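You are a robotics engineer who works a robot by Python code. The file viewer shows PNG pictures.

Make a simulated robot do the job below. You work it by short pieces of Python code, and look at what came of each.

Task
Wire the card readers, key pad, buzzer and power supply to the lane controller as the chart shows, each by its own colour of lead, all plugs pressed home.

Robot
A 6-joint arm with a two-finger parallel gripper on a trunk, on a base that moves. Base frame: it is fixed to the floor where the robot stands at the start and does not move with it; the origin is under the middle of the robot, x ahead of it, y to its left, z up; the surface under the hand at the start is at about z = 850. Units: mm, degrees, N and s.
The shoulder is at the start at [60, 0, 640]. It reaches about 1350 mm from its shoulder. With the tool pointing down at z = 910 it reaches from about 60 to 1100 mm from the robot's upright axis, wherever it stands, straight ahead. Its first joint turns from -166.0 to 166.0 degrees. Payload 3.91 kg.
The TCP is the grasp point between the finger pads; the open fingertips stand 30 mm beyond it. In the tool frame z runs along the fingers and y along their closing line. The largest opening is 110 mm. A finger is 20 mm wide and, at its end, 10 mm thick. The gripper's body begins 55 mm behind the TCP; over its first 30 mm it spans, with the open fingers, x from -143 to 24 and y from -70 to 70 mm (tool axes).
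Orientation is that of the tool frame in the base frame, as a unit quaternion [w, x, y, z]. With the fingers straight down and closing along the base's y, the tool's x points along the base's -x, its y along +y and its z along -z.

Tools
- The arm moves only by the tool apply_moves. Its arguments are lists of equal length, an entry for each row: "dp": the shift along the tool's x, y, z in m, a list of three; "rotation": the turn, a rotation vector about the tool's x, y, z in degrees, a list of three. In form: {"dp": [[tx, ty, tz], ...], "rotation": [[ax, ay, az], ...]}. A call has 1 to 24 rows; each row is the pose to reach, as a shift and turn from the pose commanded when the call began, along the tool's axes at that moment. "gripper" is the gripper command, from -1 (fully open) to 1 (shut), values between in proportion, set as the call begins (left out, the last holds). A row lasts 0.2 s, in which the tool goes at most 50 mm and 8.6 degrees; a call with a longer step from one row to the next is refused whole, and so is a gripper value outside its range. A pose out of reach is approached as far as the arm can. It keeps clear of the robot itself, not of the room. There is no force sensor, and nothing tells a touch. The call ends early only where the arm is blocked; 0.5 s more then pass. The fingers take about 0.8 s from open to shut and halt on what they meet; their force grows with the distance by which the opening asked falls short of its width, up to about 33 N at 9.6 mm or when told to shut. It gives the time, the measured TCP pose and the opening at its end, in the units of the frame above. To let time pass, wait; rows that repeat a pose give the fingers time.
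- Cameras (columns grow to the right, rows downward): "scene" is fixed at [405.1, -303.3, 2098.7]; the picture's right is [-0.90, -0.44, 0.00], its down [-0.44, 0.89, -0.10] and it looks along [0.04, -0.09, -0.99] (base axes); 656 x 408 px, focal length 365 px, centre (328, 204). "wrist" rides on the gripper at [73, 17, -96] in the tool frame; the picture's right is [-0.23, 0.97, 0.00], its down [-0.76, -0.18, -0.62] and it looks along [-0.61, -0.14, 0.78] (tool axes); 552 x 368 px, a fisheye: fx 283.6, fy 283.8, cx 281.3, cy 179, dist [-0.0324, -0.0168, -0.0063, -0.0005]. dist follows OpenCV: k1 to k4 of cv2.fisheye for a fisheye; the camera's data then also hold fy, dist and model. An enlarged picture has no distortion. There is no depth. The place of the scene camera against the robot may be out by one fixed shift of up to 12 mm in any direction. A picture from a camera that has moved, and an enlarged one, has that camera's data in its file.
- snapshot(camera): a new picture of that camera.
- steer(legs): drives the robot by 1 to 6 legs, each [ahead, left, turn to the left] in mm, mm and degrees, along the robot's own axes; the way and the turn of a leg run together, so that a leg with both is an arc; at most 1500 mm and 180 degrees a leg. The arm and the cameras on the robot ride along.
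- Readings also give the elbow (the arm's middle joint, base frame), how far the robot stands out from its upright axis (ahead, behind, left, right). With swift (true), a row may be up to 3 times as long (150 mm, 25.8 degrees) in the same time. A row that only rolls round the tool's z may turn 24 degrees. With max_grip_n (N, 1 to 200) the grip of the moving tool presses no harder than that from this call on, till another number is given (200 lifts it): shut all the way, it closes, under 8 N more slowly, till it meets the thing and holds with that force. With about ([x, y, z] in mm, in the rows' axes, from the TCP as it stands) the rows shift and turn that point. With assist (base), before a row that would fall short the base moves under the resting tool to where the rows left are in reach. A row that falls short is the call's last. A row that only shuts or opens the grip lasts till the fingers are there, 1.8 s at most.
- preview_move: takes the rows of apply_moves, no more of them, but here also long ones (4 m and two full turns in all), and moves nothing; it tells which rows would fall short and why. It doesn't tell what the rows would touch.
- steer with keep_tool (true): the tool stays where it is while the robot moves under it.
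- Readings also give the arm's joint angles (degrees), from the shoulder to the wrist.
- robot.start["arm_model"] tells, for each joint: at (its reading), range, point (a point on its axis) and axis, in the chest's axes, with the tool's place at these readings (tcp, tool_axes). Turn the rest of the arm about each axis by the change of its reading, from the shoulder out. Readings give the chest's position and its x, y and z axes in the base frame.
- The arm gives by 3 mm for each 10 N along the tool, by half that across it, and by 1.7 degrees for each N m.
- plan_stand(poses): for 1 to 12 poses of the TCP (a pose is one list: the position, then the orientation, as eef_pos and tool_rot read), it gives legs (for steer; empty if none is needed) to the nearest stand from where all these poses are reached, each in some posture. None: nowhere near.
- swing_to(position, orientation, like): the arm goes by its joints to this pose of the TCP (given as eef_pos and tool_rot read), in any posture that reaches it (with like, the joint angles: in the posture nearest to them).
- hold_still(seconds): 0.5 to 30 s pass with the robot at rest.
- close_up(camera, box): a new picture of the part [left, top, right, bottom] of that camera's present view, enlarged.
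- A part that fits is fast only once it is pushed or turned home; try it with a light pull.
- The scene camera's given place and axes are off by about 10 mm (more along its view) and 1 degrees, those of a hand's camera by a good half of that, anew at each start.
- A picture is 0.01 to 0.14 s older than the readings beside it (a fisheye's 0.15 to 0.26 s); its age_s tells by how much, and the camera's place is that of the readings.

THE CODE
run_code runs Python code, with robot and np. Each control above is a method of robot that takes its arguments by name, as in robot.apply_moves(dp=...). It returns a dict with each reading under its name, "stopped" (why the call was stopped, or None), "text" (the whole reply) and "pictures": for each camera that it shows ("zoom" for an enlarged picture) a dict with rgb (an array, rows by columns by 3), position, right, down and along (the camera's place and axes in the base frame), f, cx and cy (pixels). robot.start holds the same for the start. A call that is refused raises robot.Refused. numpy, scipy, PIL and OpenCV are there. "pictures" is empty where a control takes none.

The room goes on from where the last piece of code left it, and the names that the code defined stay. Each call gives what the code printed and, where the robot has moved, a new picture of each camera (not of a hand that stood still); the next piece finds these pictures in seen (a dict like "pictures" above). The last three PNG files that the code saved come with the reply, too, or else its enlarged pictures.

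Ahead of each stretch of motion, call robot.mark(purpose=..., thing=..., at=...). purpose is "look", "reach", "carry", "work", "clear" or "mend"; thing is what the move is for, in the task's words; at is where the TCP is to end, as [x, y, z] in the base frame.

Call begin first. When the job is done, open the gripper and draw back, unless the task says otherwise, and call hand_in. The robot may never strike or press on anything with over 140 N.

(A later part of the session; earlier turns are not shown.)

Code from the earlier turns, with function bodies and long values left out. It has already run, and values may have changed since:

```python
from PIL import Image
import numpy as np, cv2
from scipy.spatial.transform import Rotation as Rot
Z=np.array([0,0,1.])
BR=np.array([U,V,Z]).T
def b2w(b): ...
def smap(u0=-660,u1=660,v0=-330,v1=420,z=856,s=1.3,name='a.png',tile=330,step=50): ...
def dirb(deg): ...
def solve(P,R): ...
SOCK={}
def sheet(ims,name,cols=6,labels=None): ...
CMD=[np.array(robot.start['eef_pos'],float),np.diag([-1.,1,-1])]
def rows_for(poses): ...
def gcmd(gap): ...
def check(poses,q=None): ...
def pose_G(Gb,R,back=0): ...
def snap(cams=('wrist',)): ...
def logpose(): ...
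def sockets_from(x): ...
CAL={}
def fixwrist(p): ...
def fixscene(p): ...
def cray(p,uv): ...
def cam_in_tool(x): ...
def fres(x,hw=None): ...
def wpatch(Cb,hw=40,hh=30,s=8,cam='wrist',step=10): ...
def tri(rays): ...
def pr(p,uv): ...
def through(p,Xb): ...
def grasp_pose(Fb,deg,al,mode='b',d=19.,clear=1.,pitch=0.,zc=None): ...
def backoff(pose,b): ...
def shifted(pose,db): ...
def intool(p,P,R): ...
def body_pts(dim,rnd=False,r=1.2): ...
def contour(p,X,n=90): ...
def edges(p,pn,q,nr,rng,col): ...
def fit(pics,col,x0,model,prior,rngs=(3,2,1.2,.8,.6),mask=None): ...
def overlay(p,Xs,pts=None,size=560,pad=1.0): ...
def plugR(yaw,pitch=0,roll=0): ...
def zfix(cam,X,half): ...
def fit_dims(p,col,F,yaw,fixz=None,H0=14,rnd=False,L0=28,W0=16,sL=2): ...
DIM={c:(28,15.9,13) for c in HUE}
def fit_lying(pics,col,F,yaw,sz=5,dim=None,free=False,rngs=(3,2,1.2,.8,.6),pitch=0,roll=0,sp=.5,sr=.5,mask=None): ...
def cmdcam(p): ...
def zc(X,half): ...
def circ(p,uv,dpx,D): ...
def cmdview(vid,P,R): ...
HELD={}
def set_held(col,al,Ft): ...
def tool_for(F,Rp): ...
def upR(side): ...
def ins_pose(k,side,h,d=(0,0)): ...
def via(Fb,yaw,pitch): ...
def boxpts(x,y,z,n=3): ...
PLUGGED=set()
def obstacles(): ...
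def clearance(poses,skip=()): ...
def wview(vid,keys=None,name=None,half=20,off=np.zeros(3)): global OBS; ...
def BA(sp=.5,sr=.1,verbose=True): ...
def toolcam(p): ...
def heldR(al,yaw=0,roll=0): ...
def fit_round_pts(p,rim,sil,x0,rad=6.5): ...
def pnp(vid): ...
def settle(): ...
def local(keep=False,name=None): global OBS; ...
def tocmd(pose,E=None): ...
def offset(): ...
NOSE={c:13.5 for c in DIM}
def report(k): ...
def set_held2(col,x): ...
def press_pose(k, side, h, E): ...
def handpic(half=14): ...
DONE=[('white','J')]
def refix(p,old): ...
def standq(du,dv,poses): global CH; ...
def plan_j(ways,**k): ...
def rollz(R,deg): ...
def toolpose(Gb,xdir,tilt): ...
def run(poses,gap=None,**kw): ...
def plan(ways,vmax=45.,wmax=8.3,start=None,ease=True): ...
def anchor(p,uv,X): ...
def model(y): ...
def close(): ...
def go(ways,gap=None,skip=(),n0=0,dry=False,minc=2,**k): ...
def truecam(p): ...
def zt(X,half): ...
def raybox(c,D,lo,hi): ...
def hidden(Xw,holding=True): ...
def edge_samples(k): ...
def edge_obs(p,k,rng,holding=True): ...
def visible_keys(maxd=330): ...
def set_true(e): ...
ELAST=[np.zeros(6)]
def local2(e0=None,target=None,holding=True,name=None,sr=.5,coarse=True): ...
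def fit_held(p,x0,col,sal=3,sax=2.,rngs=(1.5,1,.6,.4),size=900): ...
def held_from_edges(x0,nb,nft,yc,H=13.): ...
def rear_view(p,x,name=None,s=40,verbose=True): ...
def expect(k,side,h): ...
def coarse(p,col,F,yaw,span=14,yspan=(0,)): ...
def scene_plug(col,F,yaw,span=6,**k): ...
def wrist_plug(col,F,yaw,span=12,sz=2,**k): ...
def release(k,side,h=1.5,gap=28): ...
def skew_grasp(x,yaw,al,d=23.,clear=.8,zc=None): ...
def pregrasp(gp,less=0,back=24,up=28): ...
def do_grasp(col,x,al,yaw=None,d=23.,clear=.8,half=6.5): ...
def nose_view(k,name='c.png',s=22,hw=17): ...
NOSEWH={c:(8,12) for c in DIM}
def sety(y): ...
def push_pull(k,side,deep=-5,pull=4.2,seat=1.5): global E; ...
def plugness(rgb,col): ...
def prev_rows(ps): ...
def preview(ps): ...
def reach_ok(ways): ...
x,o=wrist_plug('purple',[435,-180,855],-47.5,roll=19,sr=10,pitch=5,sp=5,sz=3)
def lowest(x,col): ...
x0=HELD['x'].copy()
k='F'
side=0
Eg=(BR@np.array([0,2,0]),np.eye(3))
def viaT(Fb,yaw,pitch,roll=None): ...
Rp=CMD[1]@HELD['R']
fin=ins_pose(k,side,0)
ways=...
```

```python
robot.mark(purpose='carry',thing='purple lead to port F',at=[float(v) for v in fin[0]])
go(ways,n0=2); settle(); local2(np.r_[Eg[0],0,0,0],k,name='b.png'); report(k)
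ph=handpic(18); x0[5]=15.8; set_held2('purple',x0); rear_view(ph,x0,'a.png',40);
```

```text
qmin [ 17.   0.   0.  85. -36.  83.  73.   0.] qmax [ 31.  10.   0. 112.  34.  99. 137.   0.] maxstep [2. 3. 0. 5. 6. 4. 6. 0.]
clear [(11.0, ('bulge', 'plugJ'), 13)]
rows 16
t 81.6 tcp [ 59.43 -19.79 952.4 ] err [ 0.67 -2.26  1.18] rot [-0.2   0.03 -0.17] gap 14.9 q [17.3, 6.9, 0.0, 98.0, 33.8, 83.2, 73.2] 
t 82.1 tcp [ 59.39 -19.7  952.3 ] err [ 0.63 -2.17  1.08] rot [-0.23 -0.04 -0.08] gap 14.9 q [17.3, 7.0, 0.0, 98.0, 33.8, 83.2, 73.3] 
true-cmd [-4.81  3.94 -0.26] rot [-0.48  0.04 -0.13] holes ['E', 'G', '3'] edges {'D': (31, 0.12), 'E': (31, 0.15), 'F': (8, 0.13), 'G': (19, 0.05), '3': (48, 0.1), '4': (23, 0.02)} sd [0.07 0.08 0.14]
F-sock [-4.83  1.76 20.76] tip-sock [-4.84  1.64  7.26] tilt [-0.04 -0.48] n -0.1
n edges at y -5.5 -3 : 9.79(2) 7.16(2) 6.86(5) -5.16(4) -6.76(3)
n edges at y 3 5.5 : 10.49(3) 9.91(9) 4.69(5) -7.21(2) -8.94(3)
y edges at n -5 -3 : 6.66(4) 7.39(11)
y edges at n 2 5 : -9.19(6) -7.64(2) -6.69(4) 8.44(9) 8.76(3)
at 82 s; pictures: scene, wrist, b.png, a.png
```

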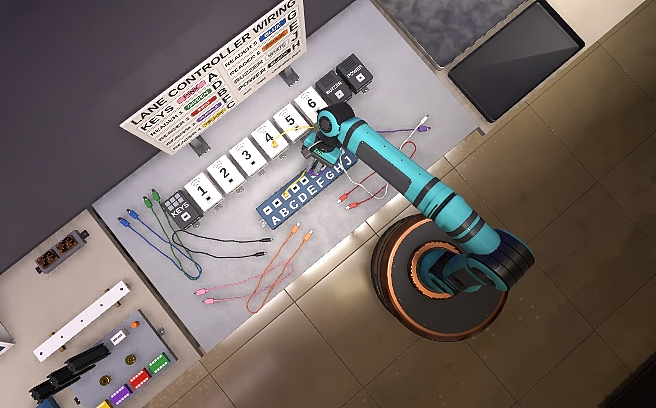

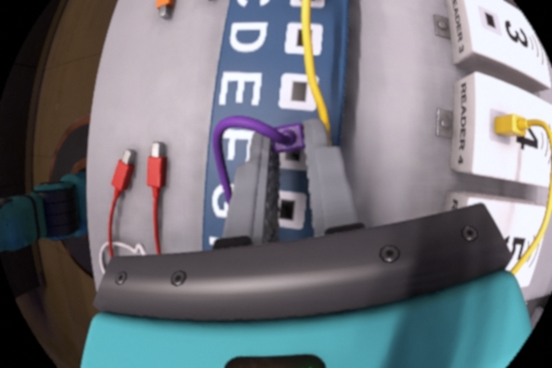

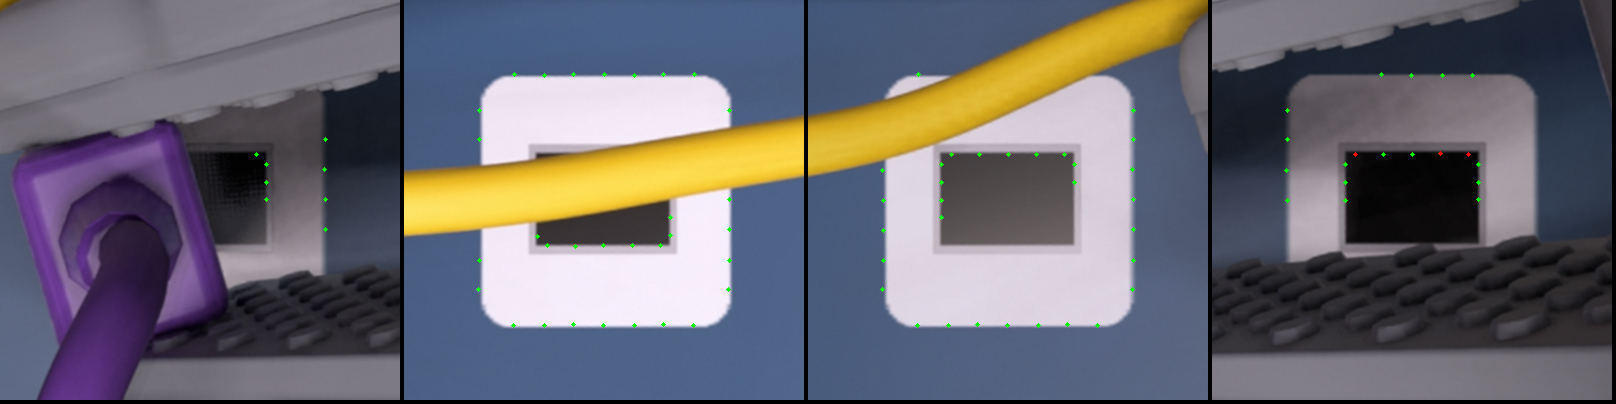

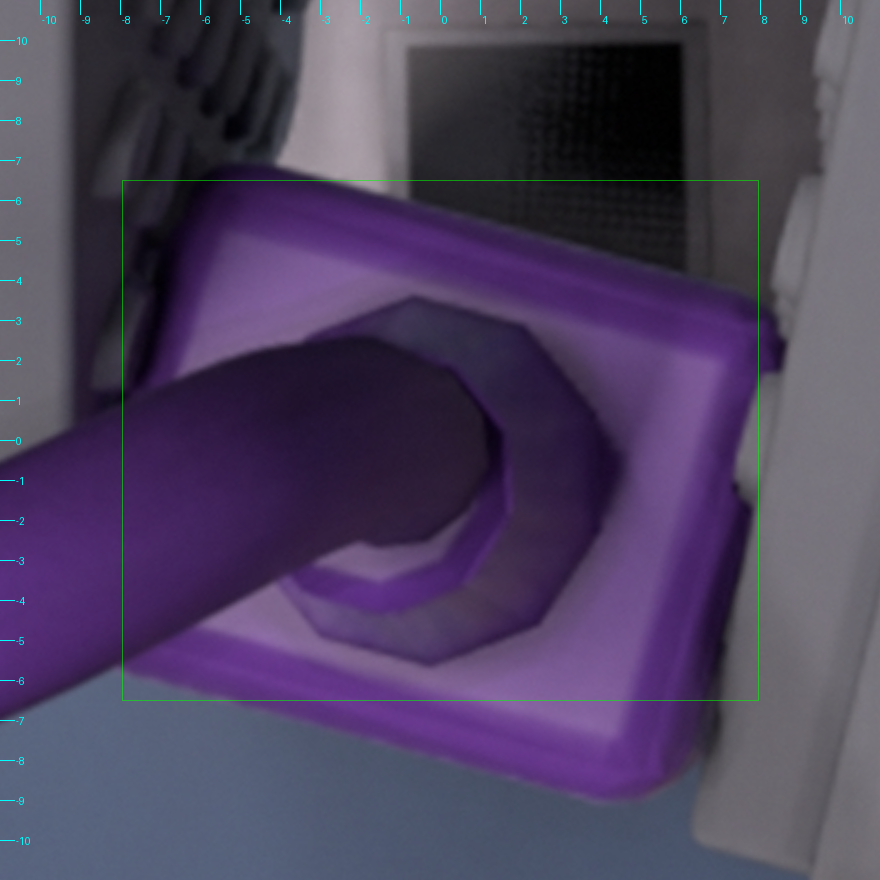

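```python
x0[5]=0; set_held2('purple',x0); a=rear_view(ph,x0,None,40); a=(255*(a/255.)**.7).astype(np.uint8); Image.fromarray(a).save('a.png')
R=heldR(*x0[3:]); print((cam_in_tool(CAL['x'])[0]-(x0[:3]-R[:,0]*26.8))@R)
p=zfix('scene',SOCK[k]+Z*35,40); Image.fromarray(p['rgb']).resize((1312,816),Image.LANCZOS).save('b.png'); pS=p
```

```text
n edges at y -5.5 -3 : 5.51(20) -5.76(12) -6.14(6) -7.69(4)
n edges at y 3 5.5 : 5.69(6) 4.89(2) -6.04(3) -7.64(3)
y edges at n -5 -3 : 7.44(2) 7.69(3) 8.29(3) 8.49(6)
y edges at n 2 5 : -10.54(7) -8.19(3) -6.61(3) 7.26(7) 7.94(3)
[-139.14   13.03    9.21]
at 82 s; pictures: a.png, b.png
```

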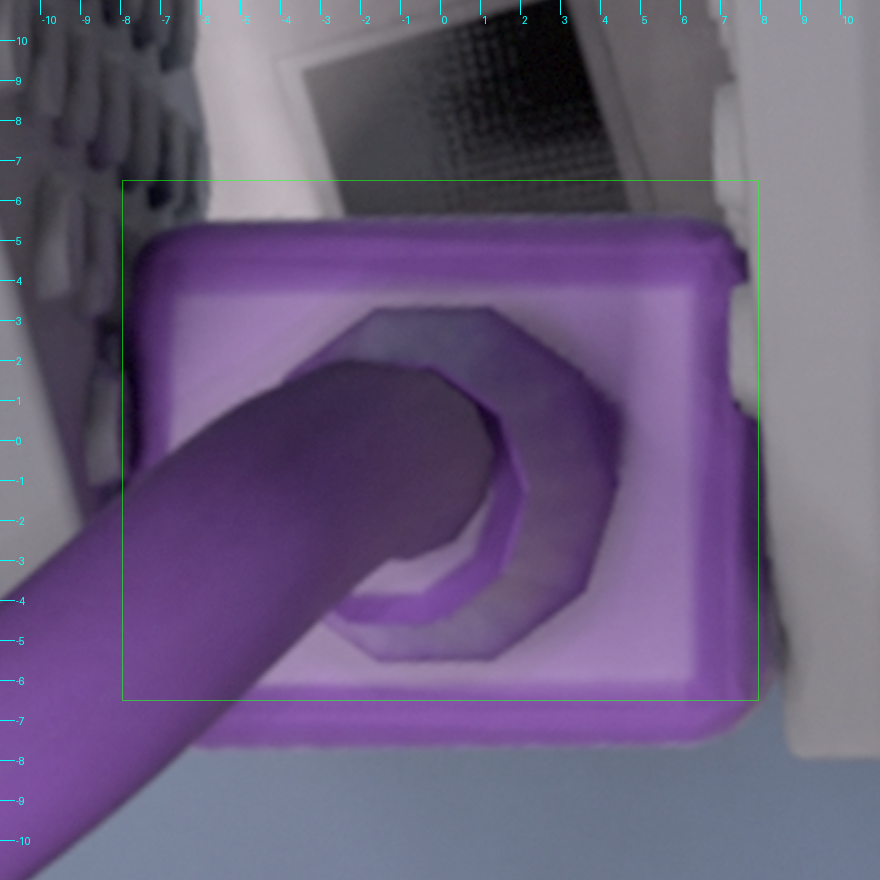

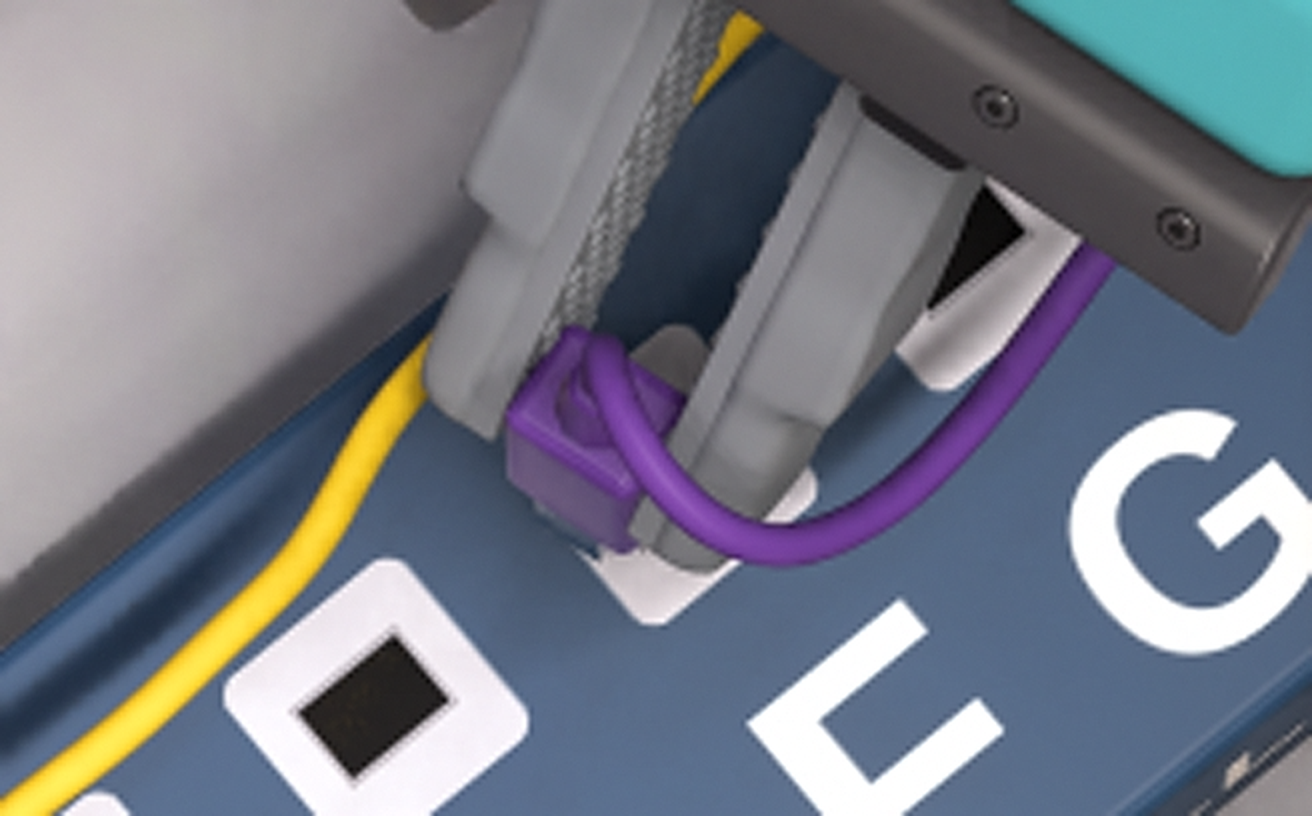

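```python
def set_rear(x0,nr,al,y):
    x0=np.array(x0,float); R=heldR(*x0[3:6]); C=x0[:3]-R[:,0]*26.8+R[:,2]*nr; C[1]=y
    set_held2(HELD['col'],[*(C+heldR(al)[:,0]*26.8),al,0,x0[5]]); print(HELD['x'])
set_rear(x0,-1.15,32.4,-.4); set_true(ELAST[0]); report(k); E=offset()
robot.mark(purpose='work',thing='purple plug into port F',at=[float(v) for v in ins_pose(k,side,0)[0]])
clearance([ins_pose(k,side,0)])
go([tocmd(ins_pose(k,side,19.5),E),tocmd(ins_pose(k,side,16.3),E)],wmax=6); settle(); local2(target=k); report(k); nose_view(k)
rear_view(handpic(18),x0,'a.png',30);
```

```text
[-8.66 -0.4  45.48 32.4   0.    0.  ]
F-sock [-6.67  1.3  20.77] tip-sock [-7.05  1.08  7.28] tilt [-1.57 -0.95] n 16.9
clear [(8.8, ('bulge', 'plugJ'), 0), (10.8, ('finger', 'ctrl'), 0), (13.4, ('bulge', 'ctrl'), 0)]
qmin [17.  3.  0. 99. 34. 73. 75.  0.] qmax [ 18.   7.   0. 103.  34.  81.  86.   0.] maxstep [0. 1. 0. 2. 0. 3. 5. 0.]
clear [(9.7, ('bulge', 'plugJ'), 0)]
rows 4
t 83.3 tcp [ 64.25 -25.19 949.3 ] err [-0.87 -0.72  2.05] rot [-0.11  0.38  0.01] gap 14.9 q [17.5, 3.0, 0.0, 102.8, 34.1, 72.8, 86.3] 
t 83.8 tcp [ 64.3  -25.06 948.9 ] err [-0.82 -0.59  1.65] rot [-0.11  0.38  0.01] gap 14.9 q [17.5, 3.0, 0.0, 102.9, 34.1, 72.8, 86.3] 
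true-cmd [-4.49  3.71 -0.43] rot [-0.4   0.32 -0.12] holes ['E', '5'] edges {'D': (37, 0.12), 'E': (42, 0.12), 'F': (4, 0.07), 'G': (23, 0.09), '4': (22, 0.09), '5': (32, 0.04)} sd [0.07 0.07 0.13]
F-sock [ 0.22 -0.19 16.13] tip-sock [ 0.15 -0.17  2.63] tilt [-0.28  0.08] n 0.0
n edges at y -5.5 -3 : 9.68(7) 5.52(13) -5.98(5) -7.75(24) -9.15(10)
n edges at y 3 5.5 : 9.72(5) 5.95(3) 5.72(7) -5.98(4) -7.65(21) -9.22(10)
y edges at n -5 -3 : -10.55(7) 7.45(4) 7.68(4) 8.05(3) 8.48(8)
y edges at n 2 5 : -10.55(8) -8.52(3) -8.08(5) -7.52(2) -7.25(2) -6.62(6) 6.72(3) 7.25(8) 7.88(3)
at 84 s; pictures: scene, wrist, c.png, a.png
```

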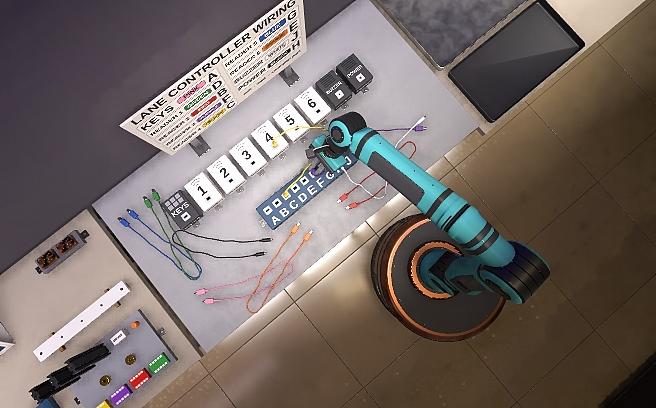

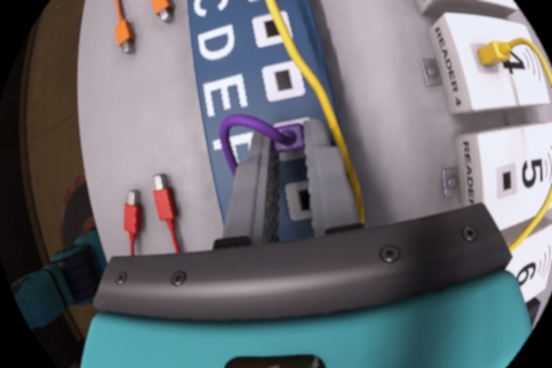

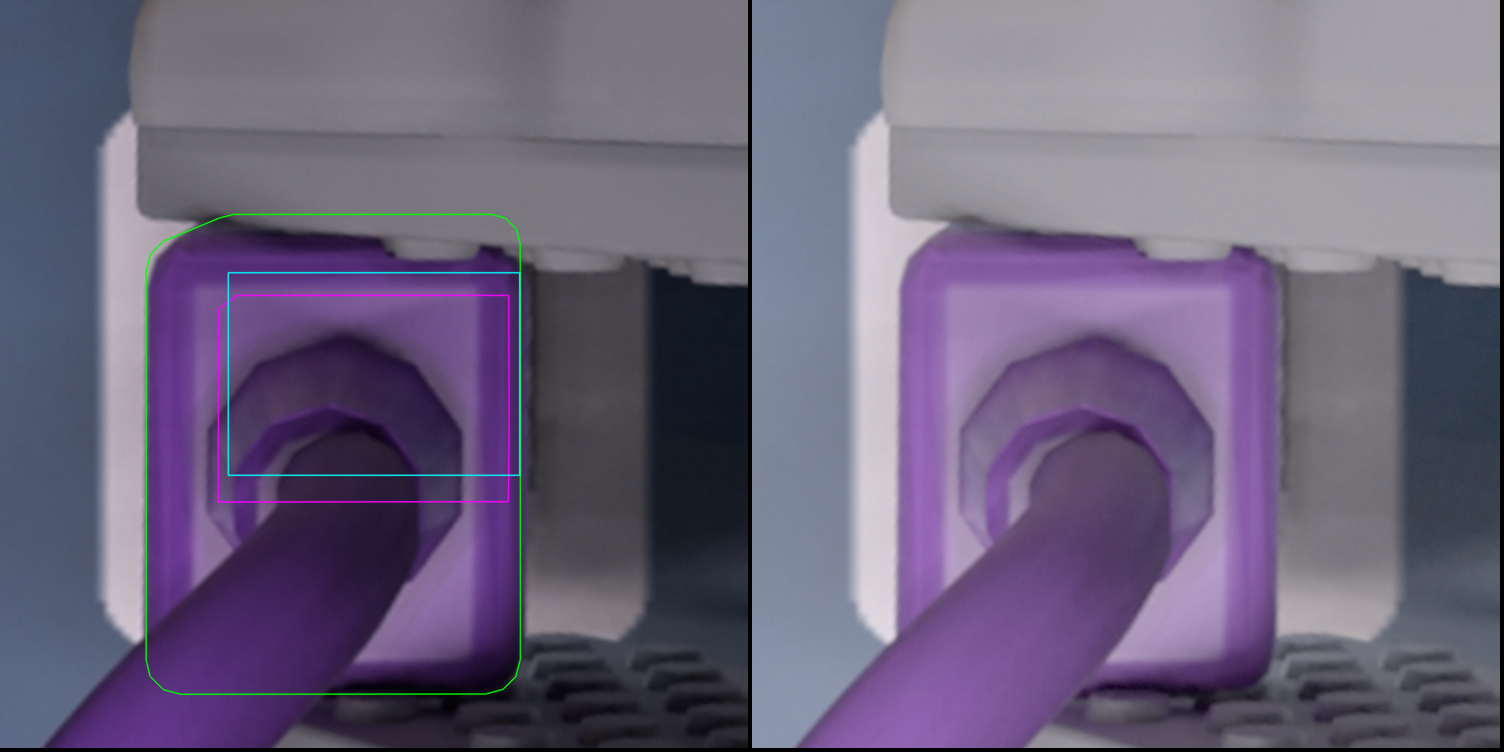

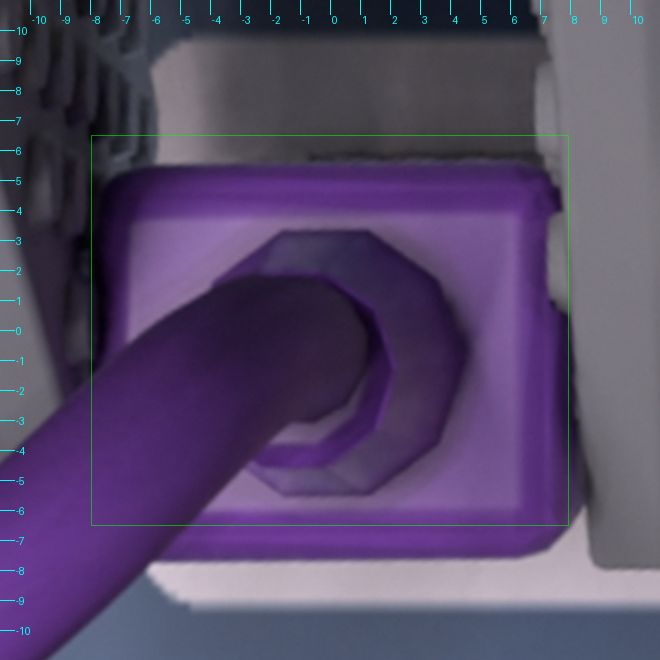

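```python
h=push_pull(k,side); rear_view(handpic(18),x0,'a.png',30);
```

```text
t 86.3 tcp [ 65.33 -25.15 933.9 ] err [ 0.64 -0.93 -1.5 ] rot [-0.6  -0.23  0.05] gap 14.9 q [17.3, 3.6, 0.0, 103.7, 33.5, 72.1, 86.2] 
t 86.8 tcp [ 65.33 -25.15 934.  ] err [ 0.64 -0.93 -1.4 ] rot [-0.7  -0.33 -0.08] gap 14.9 q [17.3, 3.5, 0.0, 103.7, 33.4, 72.0, 86.3] 
true-cmd [-4.41  4.07 -4.5 ] rot [-0.83 -0.27 -0.08] holes ['E', '5'] edges {'D': (35, 0.12), 'E': (41, 0.14), 'F': (5, 0.07), 'G': (18, 0.1), '4': (22, 0.12), '5': (42, 0.02)} sd [0.05 0.05 0.12]
F-sock [0.3  0.18 0.1 ] tip-sock [  0.44   0.08 -13.4 ] tilt [ 0.59 -0.43] n 0.0
seat height 0.10, pull stretch 4.10 mm
n edges at y -5.5 -3 : 9.95(4) 5.58(5) 5.08(3) -6.35(4) -7.75(17) -10.75(9)
n edges at y 3 5.5 : 9.92(4) 5.88(3) 5.65(7) -5.95(3) -7.65(17) -10.75(9)
y edges at n -5 -3 : -10.08(6) 7.48(3) 7.65(3) 8.48(5) 8.85(2)
y edges at n 2 5 : -10.58(6) -8.98(2) -8.48(3) -8.12(7) -7.68(5) -6.58(4) 6.72(2) 7.25(8) 7.92(3)
at 87 s; pictures: scene, wrist, a.png
```

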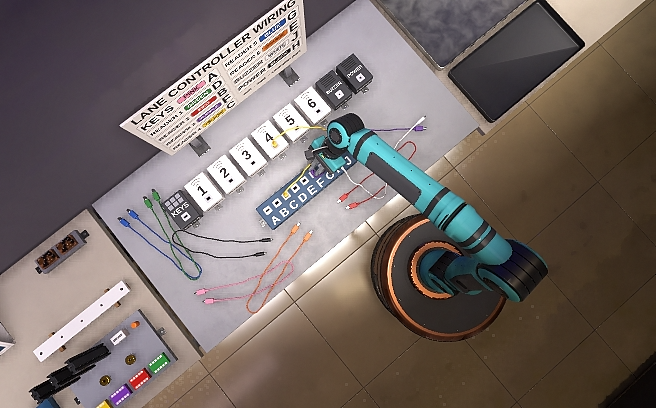

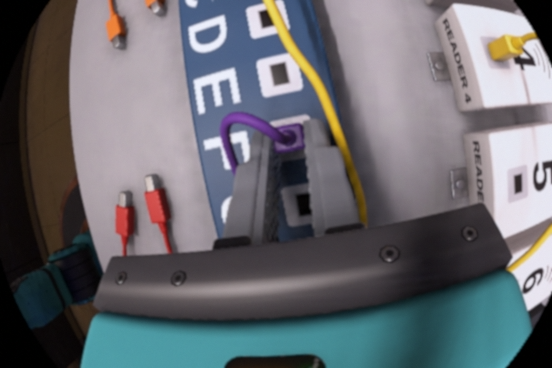

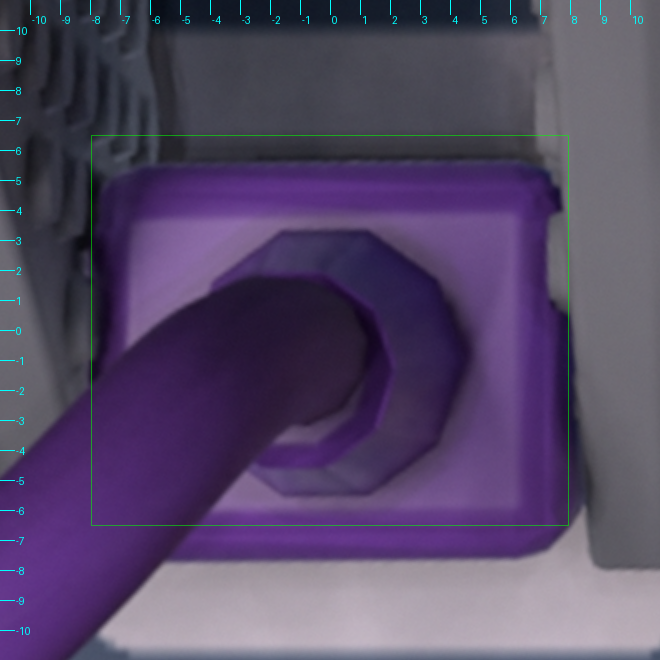

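```python
PLUGGED.add('F'); DONE.append(('purple','F'))
smap(360,540,-200,-70,853,7,'a.png',tile=180,step=10);
DIM['white']=(28,12.9,12.9)
```

```text
at 87 s; pictures: a.png
```

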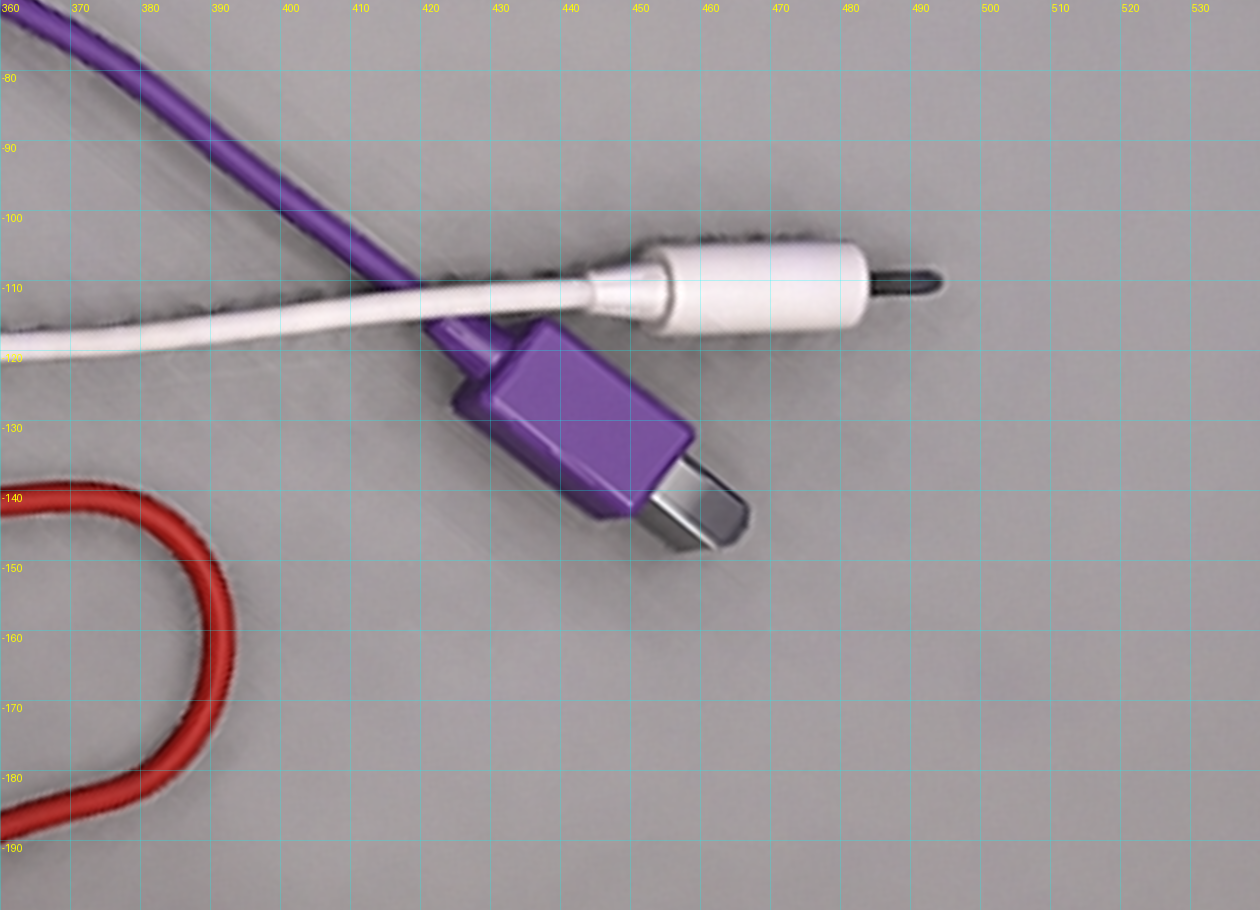

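```python
AL=42
gp=grasp_pose([484,-111],2,AL,d=18.5,zc=847)
release(k,side,.1,gap=26)
ways=[backoff(tuple(CMD),50),toolpose([190,-45,1010],180,-15),toolpose([380,-100,950],182,28),pregrasp(gp,3)]
robot.mark(purpose='reach',thing='white lead, second plug',at=[float(v) for v in gp[0]])
go(ways,gap=None,n0=1); settle()
x,o=wrist_plug('white',[484,-111],2,sp=3); sheet(o,'a.png'); print(lowest(x,'white'))
smap(-120,620,-290,250,853,2.4,'b.png',tile=250);
```

```text
t 87.6 tcp [ 63.8  -26.38 933.2 ] err [-0.89 -2.16  1.9 ] rot [-0.47  0.11  0.18] gap 25.8 q [17.4, 3.5, 0.0, 103.9, 33.9, 71.8, 85.8] 
qmin [ 18.  -5.   0.  95. -49.  69.  86.   0.] qmax [ 28.   3.   0. 118.  33.  86. 104.   0.] maxstep [2. 1. 0. 5. 9. 4. 6. 0.]
clear []
rows 13
t 91.1 tcp [ 425.83 -114.86  905.7 ] err [-1.   -1.86  1.25] rot [-0.35 -0.05  0.12] gap 25.8 q [28.0, -4.1, 0.0, 118.2, -48.7, 69.1, 103.6] 
t 91.6 tcp [ 425.86 -115.17  905.7 ] err [-0.97 -2.17  1.25] rot [-0.29  0.04  0.15] gap 25.8 q [28.0, -4.1, 0.0, 118.3, -48.7, 69.1, 103.6] 
coarse 0.41 [ 486. -109.  853.] 2
white [ 478.18 -107.33  855.47    3.16    3.43    0.02   28.     12.9    12.9 ] [69] 66 0.03 sd [1.13 0.1  0.36 0.27 0.56 0.5 ]
(np.float64(849.0985792749636), np.float64(853.0303787269768))
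at 92 s; pictures: scene, wrist, a.png, b.png
```

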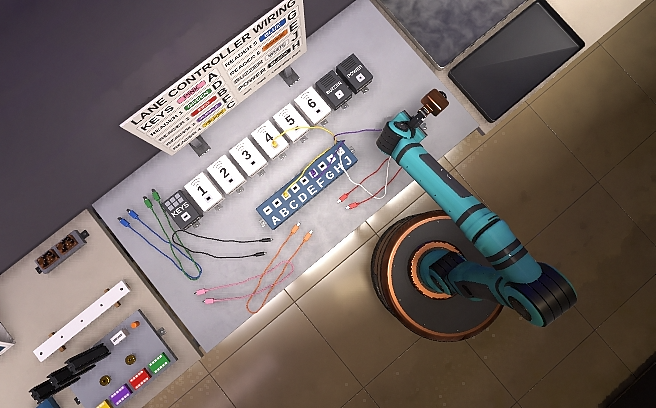

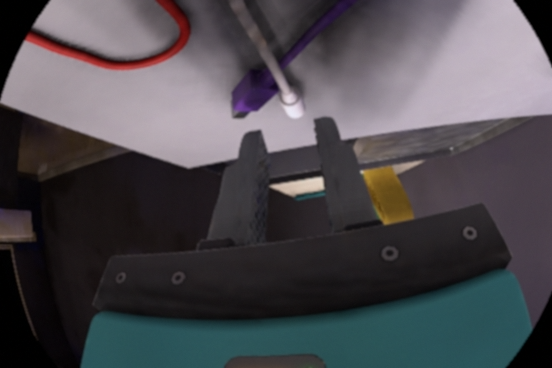

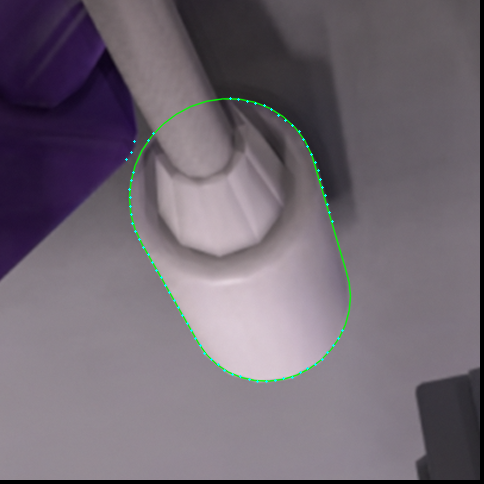

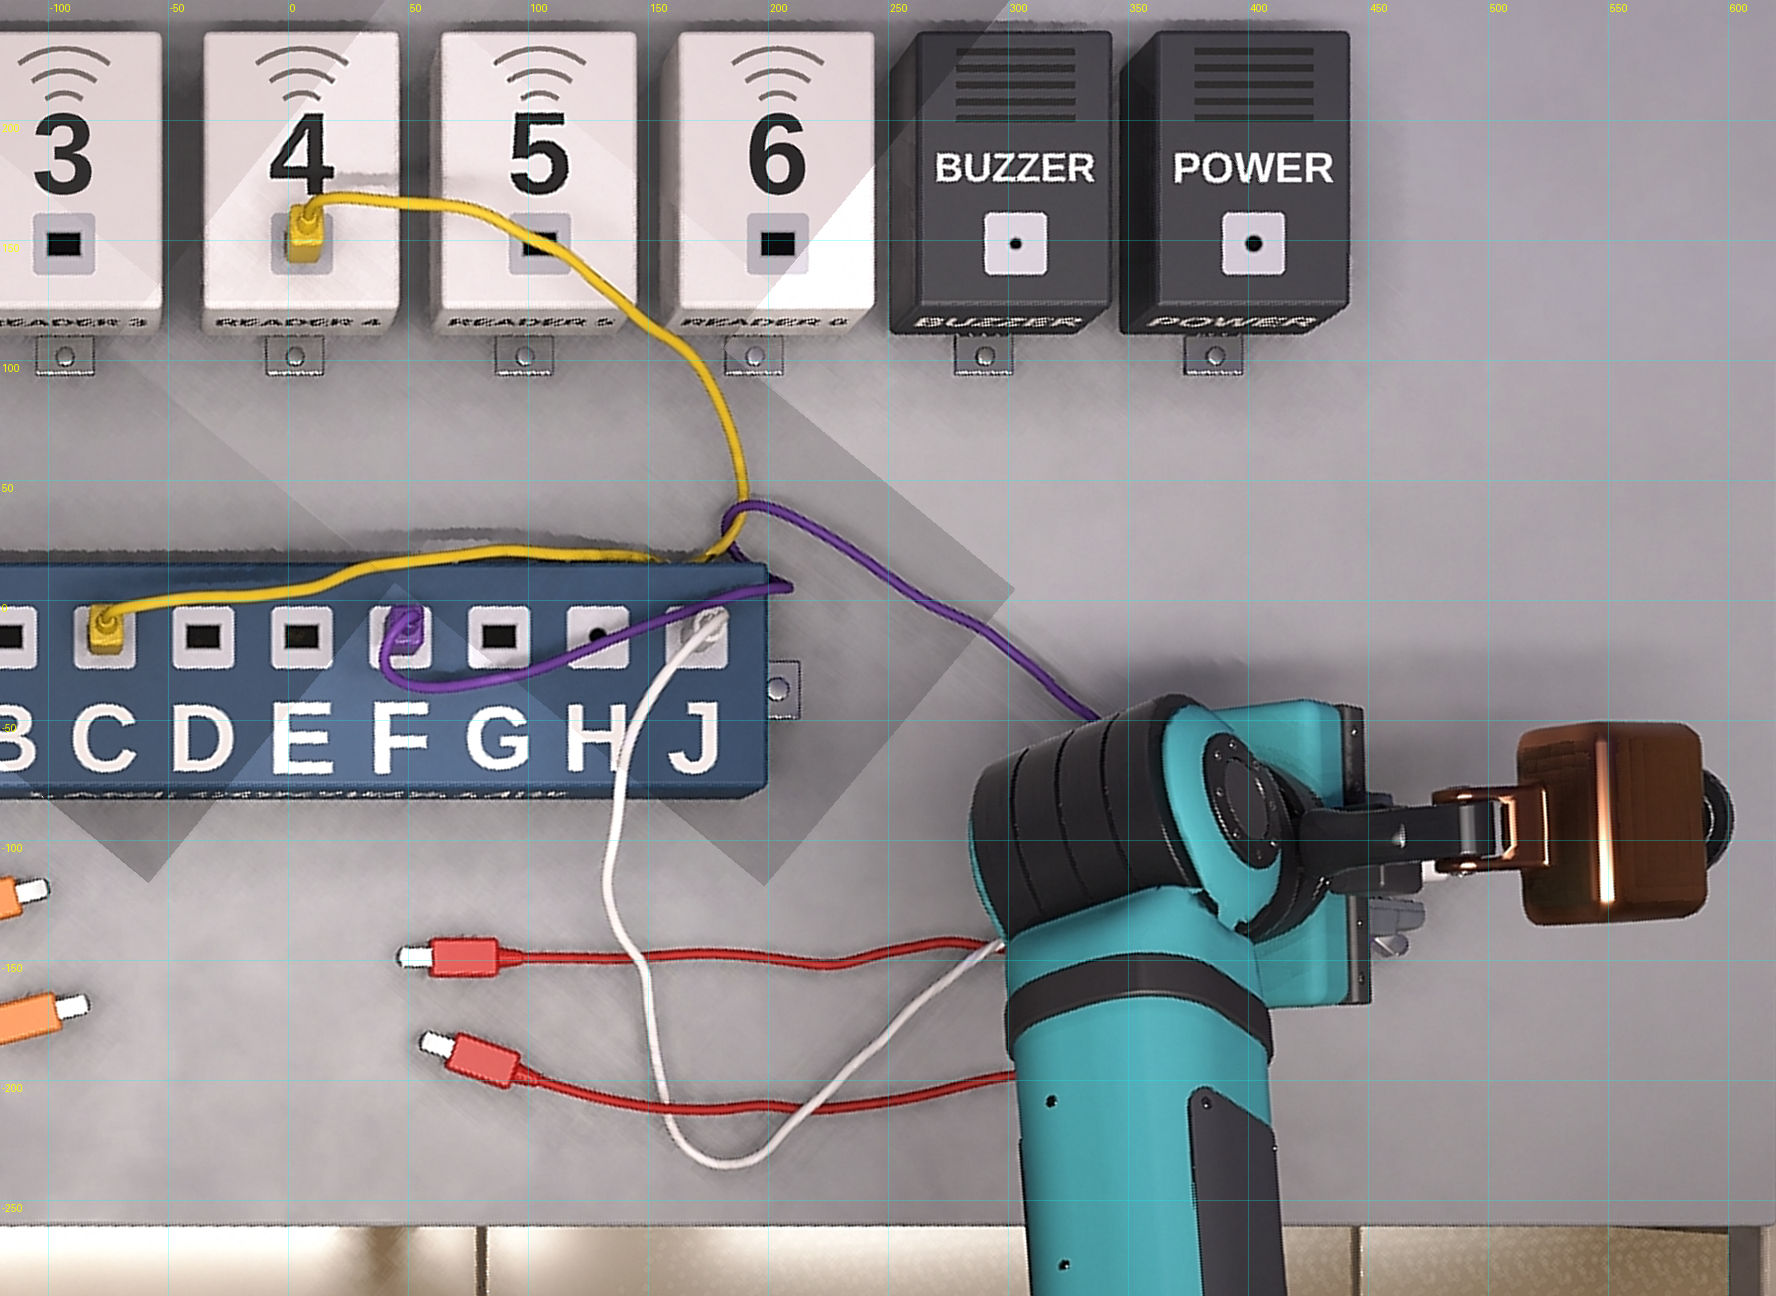

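```python
x=np.array([482,-107.2,853.7,3,0,0])
gp=skew_grasp(x,3,AL,18.5,.8,847.2)
ps=plan([shifted(backoff(gp,6),[0,0,8]),gp],vmax=17,wmax=3); assert preview(ps)
run(ps,gap=21); r=close()
pk=grasp_pose([470,-196],-6,AL,d=18.5,clear=1.5,zc=847.2)
robot.mark(purpose='carry',thing='white plug, off the purple lead',at=[float(v) for v in pk[0]])
assert 9<r['finger_gap']<14
go([shifted(gp,[-2,-6,22]),shifted(pk,[0,10,22]),pk],vmax=30)
robot.mark(purpose='clear',thing='white plug',at=[float(v) for v in shifted(pk,[-15,0,35])[0]])
run([tuple(CMD)],gap=28)
xs=np.array([452,-136.5,853,-38,0,0]); gp=grasp_pose(xs[:2]+[2,2],-38,34.5,d=23.5,zc=847)
robot.mark(purpose='reach',thing='purple lead, second plug',at=[float(v) for v in gp[0]])
go([shifted(pk,[-12,2,30]),pregrasp(gp,3,24,32)]); settle()
x,o=wrist_plug('purple',xs[:2]+[2,2],-38,sr=8,sp=3,sz=3); sheet(o,'a.png'); print(lowest(x,'purple'))
```

```text
t 93.0 tcp [ 445.98 -110.68  882.1 ] err [-1.96 -1.69  6.59] rot [-0.56  0.01 -0.14] gap 20.7 q [29.3, -2.6, 0.0, 120.2, -53.3, 66.4, 106.1] 
t 93.5 tcp [ 447.03 -112.29  880.  ] err [-0.91 -3.31  4.49] rot [-0.36  0.13 -0.05] gap 11.6 q [29.4, -2.6, 0.0, 120.5, -53.4, 66.1, 106.5] 
qmin [ 29.  -8.   0. 120. -53.  66. 106.   0.] qmax [ 29.  -3.   0. 126. -51.  73. 113.   0.] maxstep [0. 2. 0. 2. 1. 3. 3. 0.]
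clear [(3.1, ('finger', 'table'), 4)]
rows 5
t 95.0 tcp [ 435.48 -194.33  880.6 ] err [-0.61 -1.9   4.39] rot [-0.26  0.27 -0.09] gap 11.6 q [28.8, -8.4, 0.0, 126.1, -50.7, 72.8, 111.9] 
t 95.5 tcp [ 435.15 -194.59  877.3 ] err [-0.93 -2.15  1.09] rot [-0.26  0.27 -0.09] gap 27.6 q [28.8, -8.4, 0.0, 126.4, -50.8, 72.7, 112.1] 
qmin [ 25.  -9.   0. 106. -50.  74. 111.   0.] qmax [ 28.   8.   0. 125. -41.  99. 132.   0.] maxstep [2. 4. 0. 4. 2. 6. 5. 0.]
clear [(23.0, ('finger', 'table'), 0)]
rows 6
t 97.3 tcp [401.67 -97.28 905.9 ] err [-0.49 -3.29 -0.39] rot [-0.32  0.08 -0.2 ] gap 27.6 q [26.5, 8.0, 0.0, 106.6, -40.6, 99.7, 131.5] 
t 97.8 tcp [401.99 -97.03 905.8 ] err [-0.16 -3.03 -0.49] rot [-0.35  0.12 -0.35] gap 27.6 q [26.5, 8.0, 0.0, 106.6, -40.6, 99.8, 131.5] 
coarse 0.47 [ 444.  -146.5  853. ] -38
purple [ 441.52 -138.58  857.9   -29.26   -5.46   -0.35   28.     15.9    13.  ] [59] 46 0.08 sd [1.5  1.35 0.45 1.08 0.84 0.91]
(np.float64(848.8376468595875), np.float64(852.9981816810447))
at 98 s; pictures: scene, wrist, a.png
```

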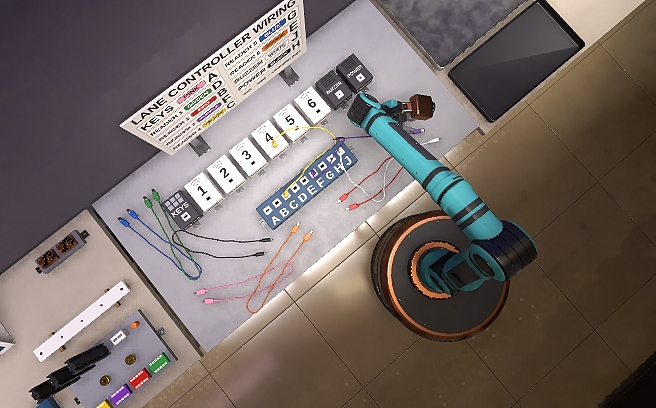

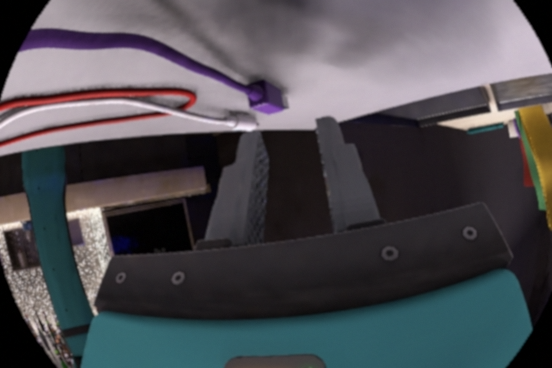

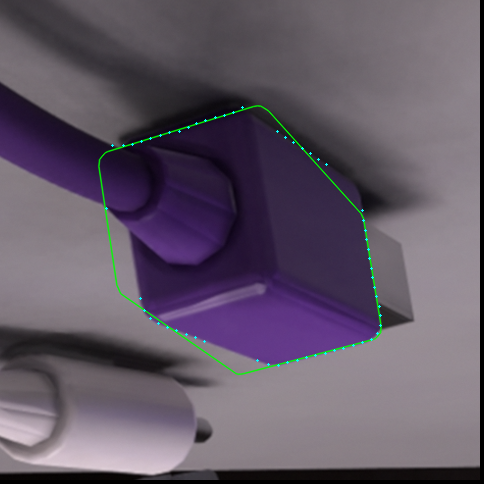

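```python
ims=[]
p=zc(b2w([436,-135,855]),26)
for yaw in (-25,-15):
    x,o=fit_lying([p],'purple',[447,-138,855],yaw,roll=90,sr=8,sp=3,sz=3,rngs=(4,3,2,1.2,.8,.6)); ims+=o; print(lowest(x,'purple'))
sheet(ims,'a.png')
smap(100,560,-260,120,853,3.5,'b.png',tile=230);
```

```text
purple [ 445.84 -140.38  855.12  -25.08   -0.13   91.7    28.     15.9    13.  ] [82] 78 0.04 sd [0.6  0.54 0.2  0.41 0.43 0.87]
(np.float64(846.9612830050177), np.float64(850.9738318899421))
purple [ 445.85 -140.39  855.12  -25.07   -0.13   91.69   28.     15.9    13.  ] [82] 78 0.04 sd [0.6  0.54 0.2  0.41 0.43 0.86]
(np.float64(846.9571132879878), np.float64(850.9733303180785))
at 98 s; pictures: a.png, b.png
```

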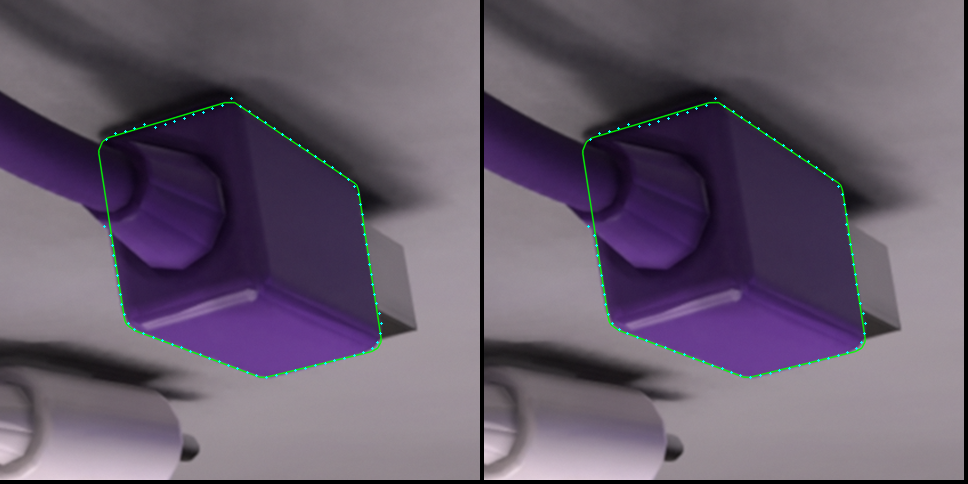

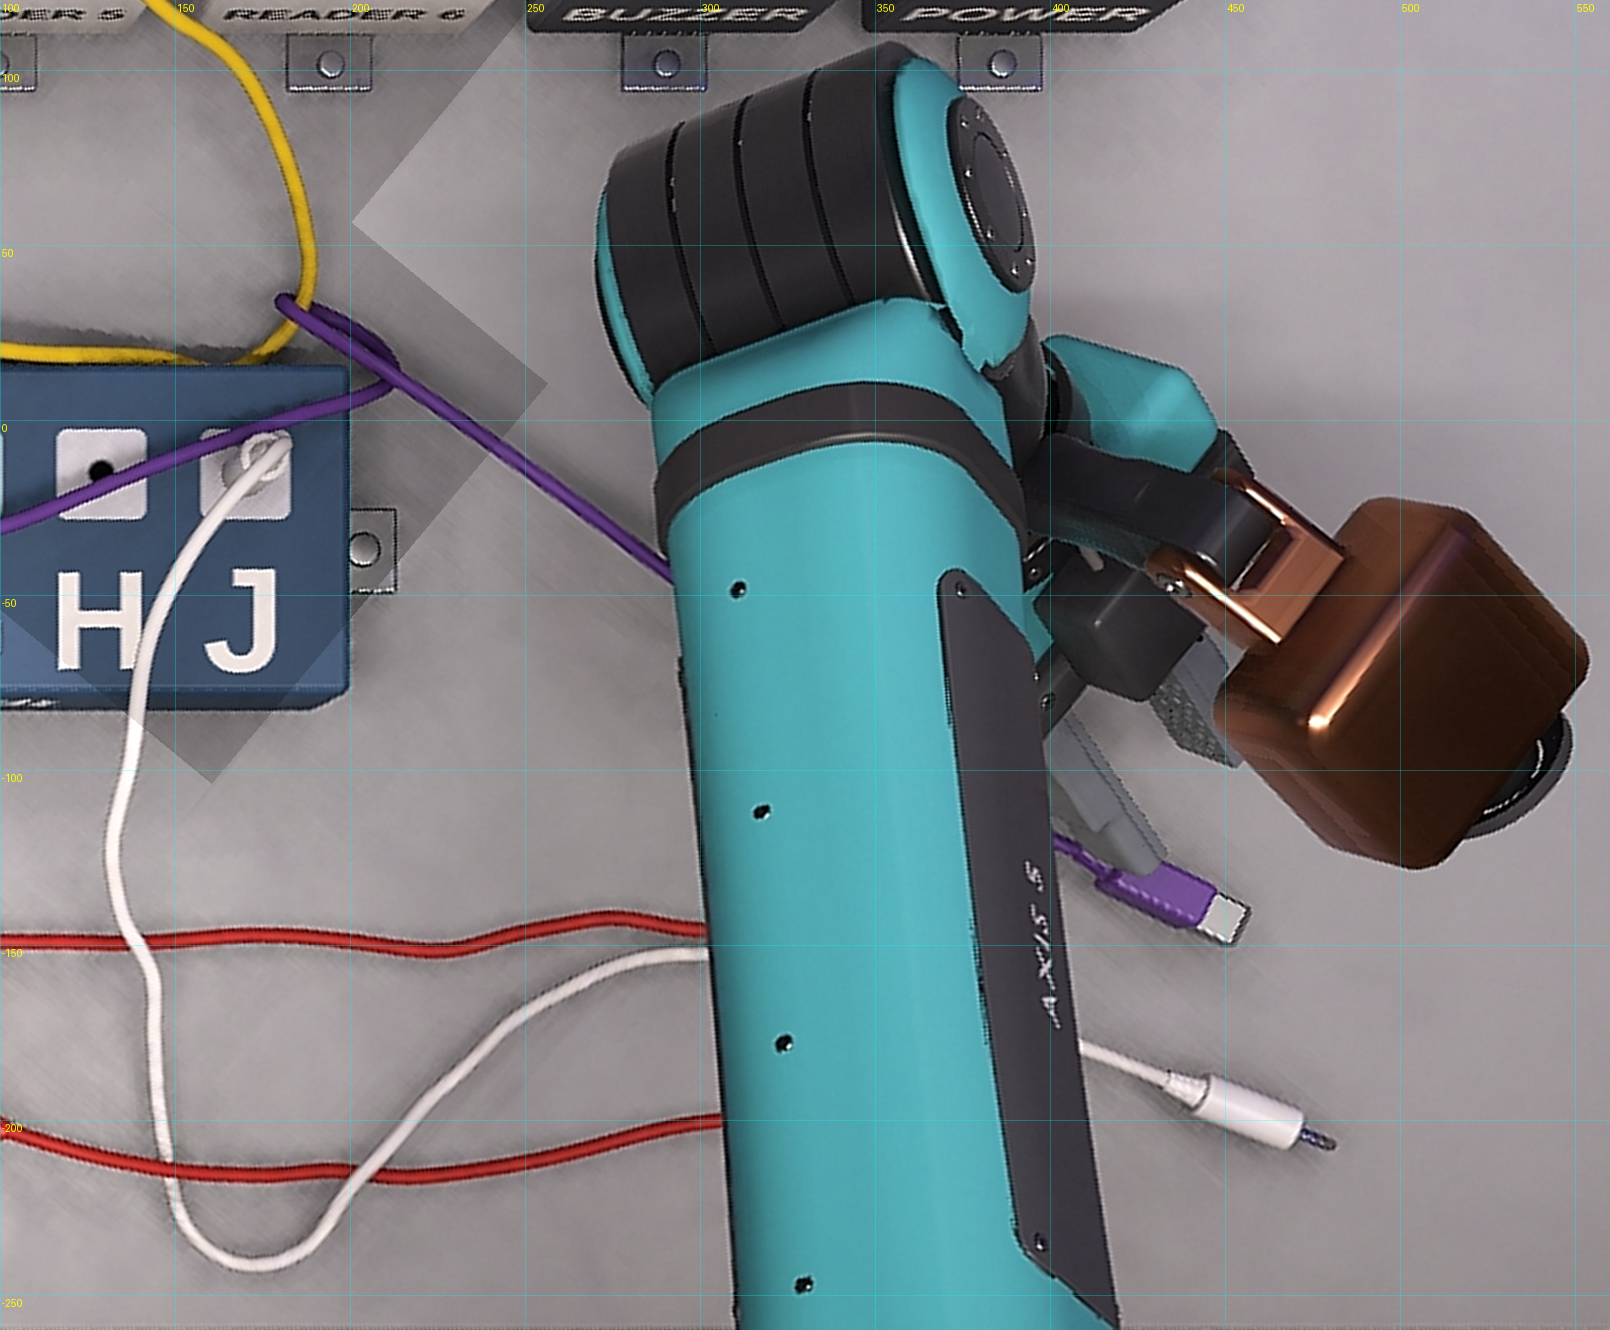

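```python
yaw=-25; base=grasp_pose(x[:2],yaw,38,d=15,clear=0,zc=847); Yl=dirb(yaw+90)
def lat(y,z): return (base[0]+Yl*y+Z*z,base[1])
robot.mark(purpose='mend',thing='purple plug, onto its flat side',at=[float(v) for v in lat(-22,16)[0]])
ps=plan([lat(-4,22),lat(-4.5,11)],vmax=16,wmax=4)+[lat(-7.5,11),lat(-10.5,13.3),lat(-14,14.8),lat(-18,15.5),lat(-22,15.5),lat(-22,18)]
ps+=plan([shifted(lat(-17,26),-14*np.array([np.cos(np.radians(yaw)),np.sin(np.radians(yaw)),0]))],start=ps[-1],vmax=12)
assert preview(ps); run(ps); settle()
Fg=np.array(x[:2])-14.5*(Yl@BR)[:2]
pw=zc(b2w([*Fg,853])-14*dirb(yaw),34); Image.fromarray(pw['rgb']).resize((900,900),Image.LANCZOS).save('b.png')
x,o=wrist_plug('purple',Fg,yaw,sr=8,sp=3,sz=3); sheet(o,'a.png'); print(lowest(x,'purple'))
```

```text
t 101.1 tcp [ 396.12 -137.1   899.8 ] err [-0.41 -0.95  0.45] rot [-0.36  0.32 -0.14] gap 27.6 q [24.5, 1.4, 0.0, 115.1, -45.5, 91.2, 125.4] 
t 101.6 tcp [ 396.12 -137.1   900.  ] err [-0.41 -0.95  0.65] rot [-0.36  0.32 -0.14] gap 27.6 q [24.5, 1.4, 0.0, 115.0, -45.5, 91.2, 125.4] 
coarse 0.57 [ 443.72 -149.53  853.  ] -25
purple [ 445.87 -152.06  856.26  -28.77  -10.89    1.57   28.     15.9    13.  ] [67] 53 0.06 sd [2.64 1.53 0.62 0.84 1.43 0.73]
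(np.float64(844.6312537414792), np.float64(852.4328500748737))
at 102 s; pictures: scene, wrist, b.png, a.png
```

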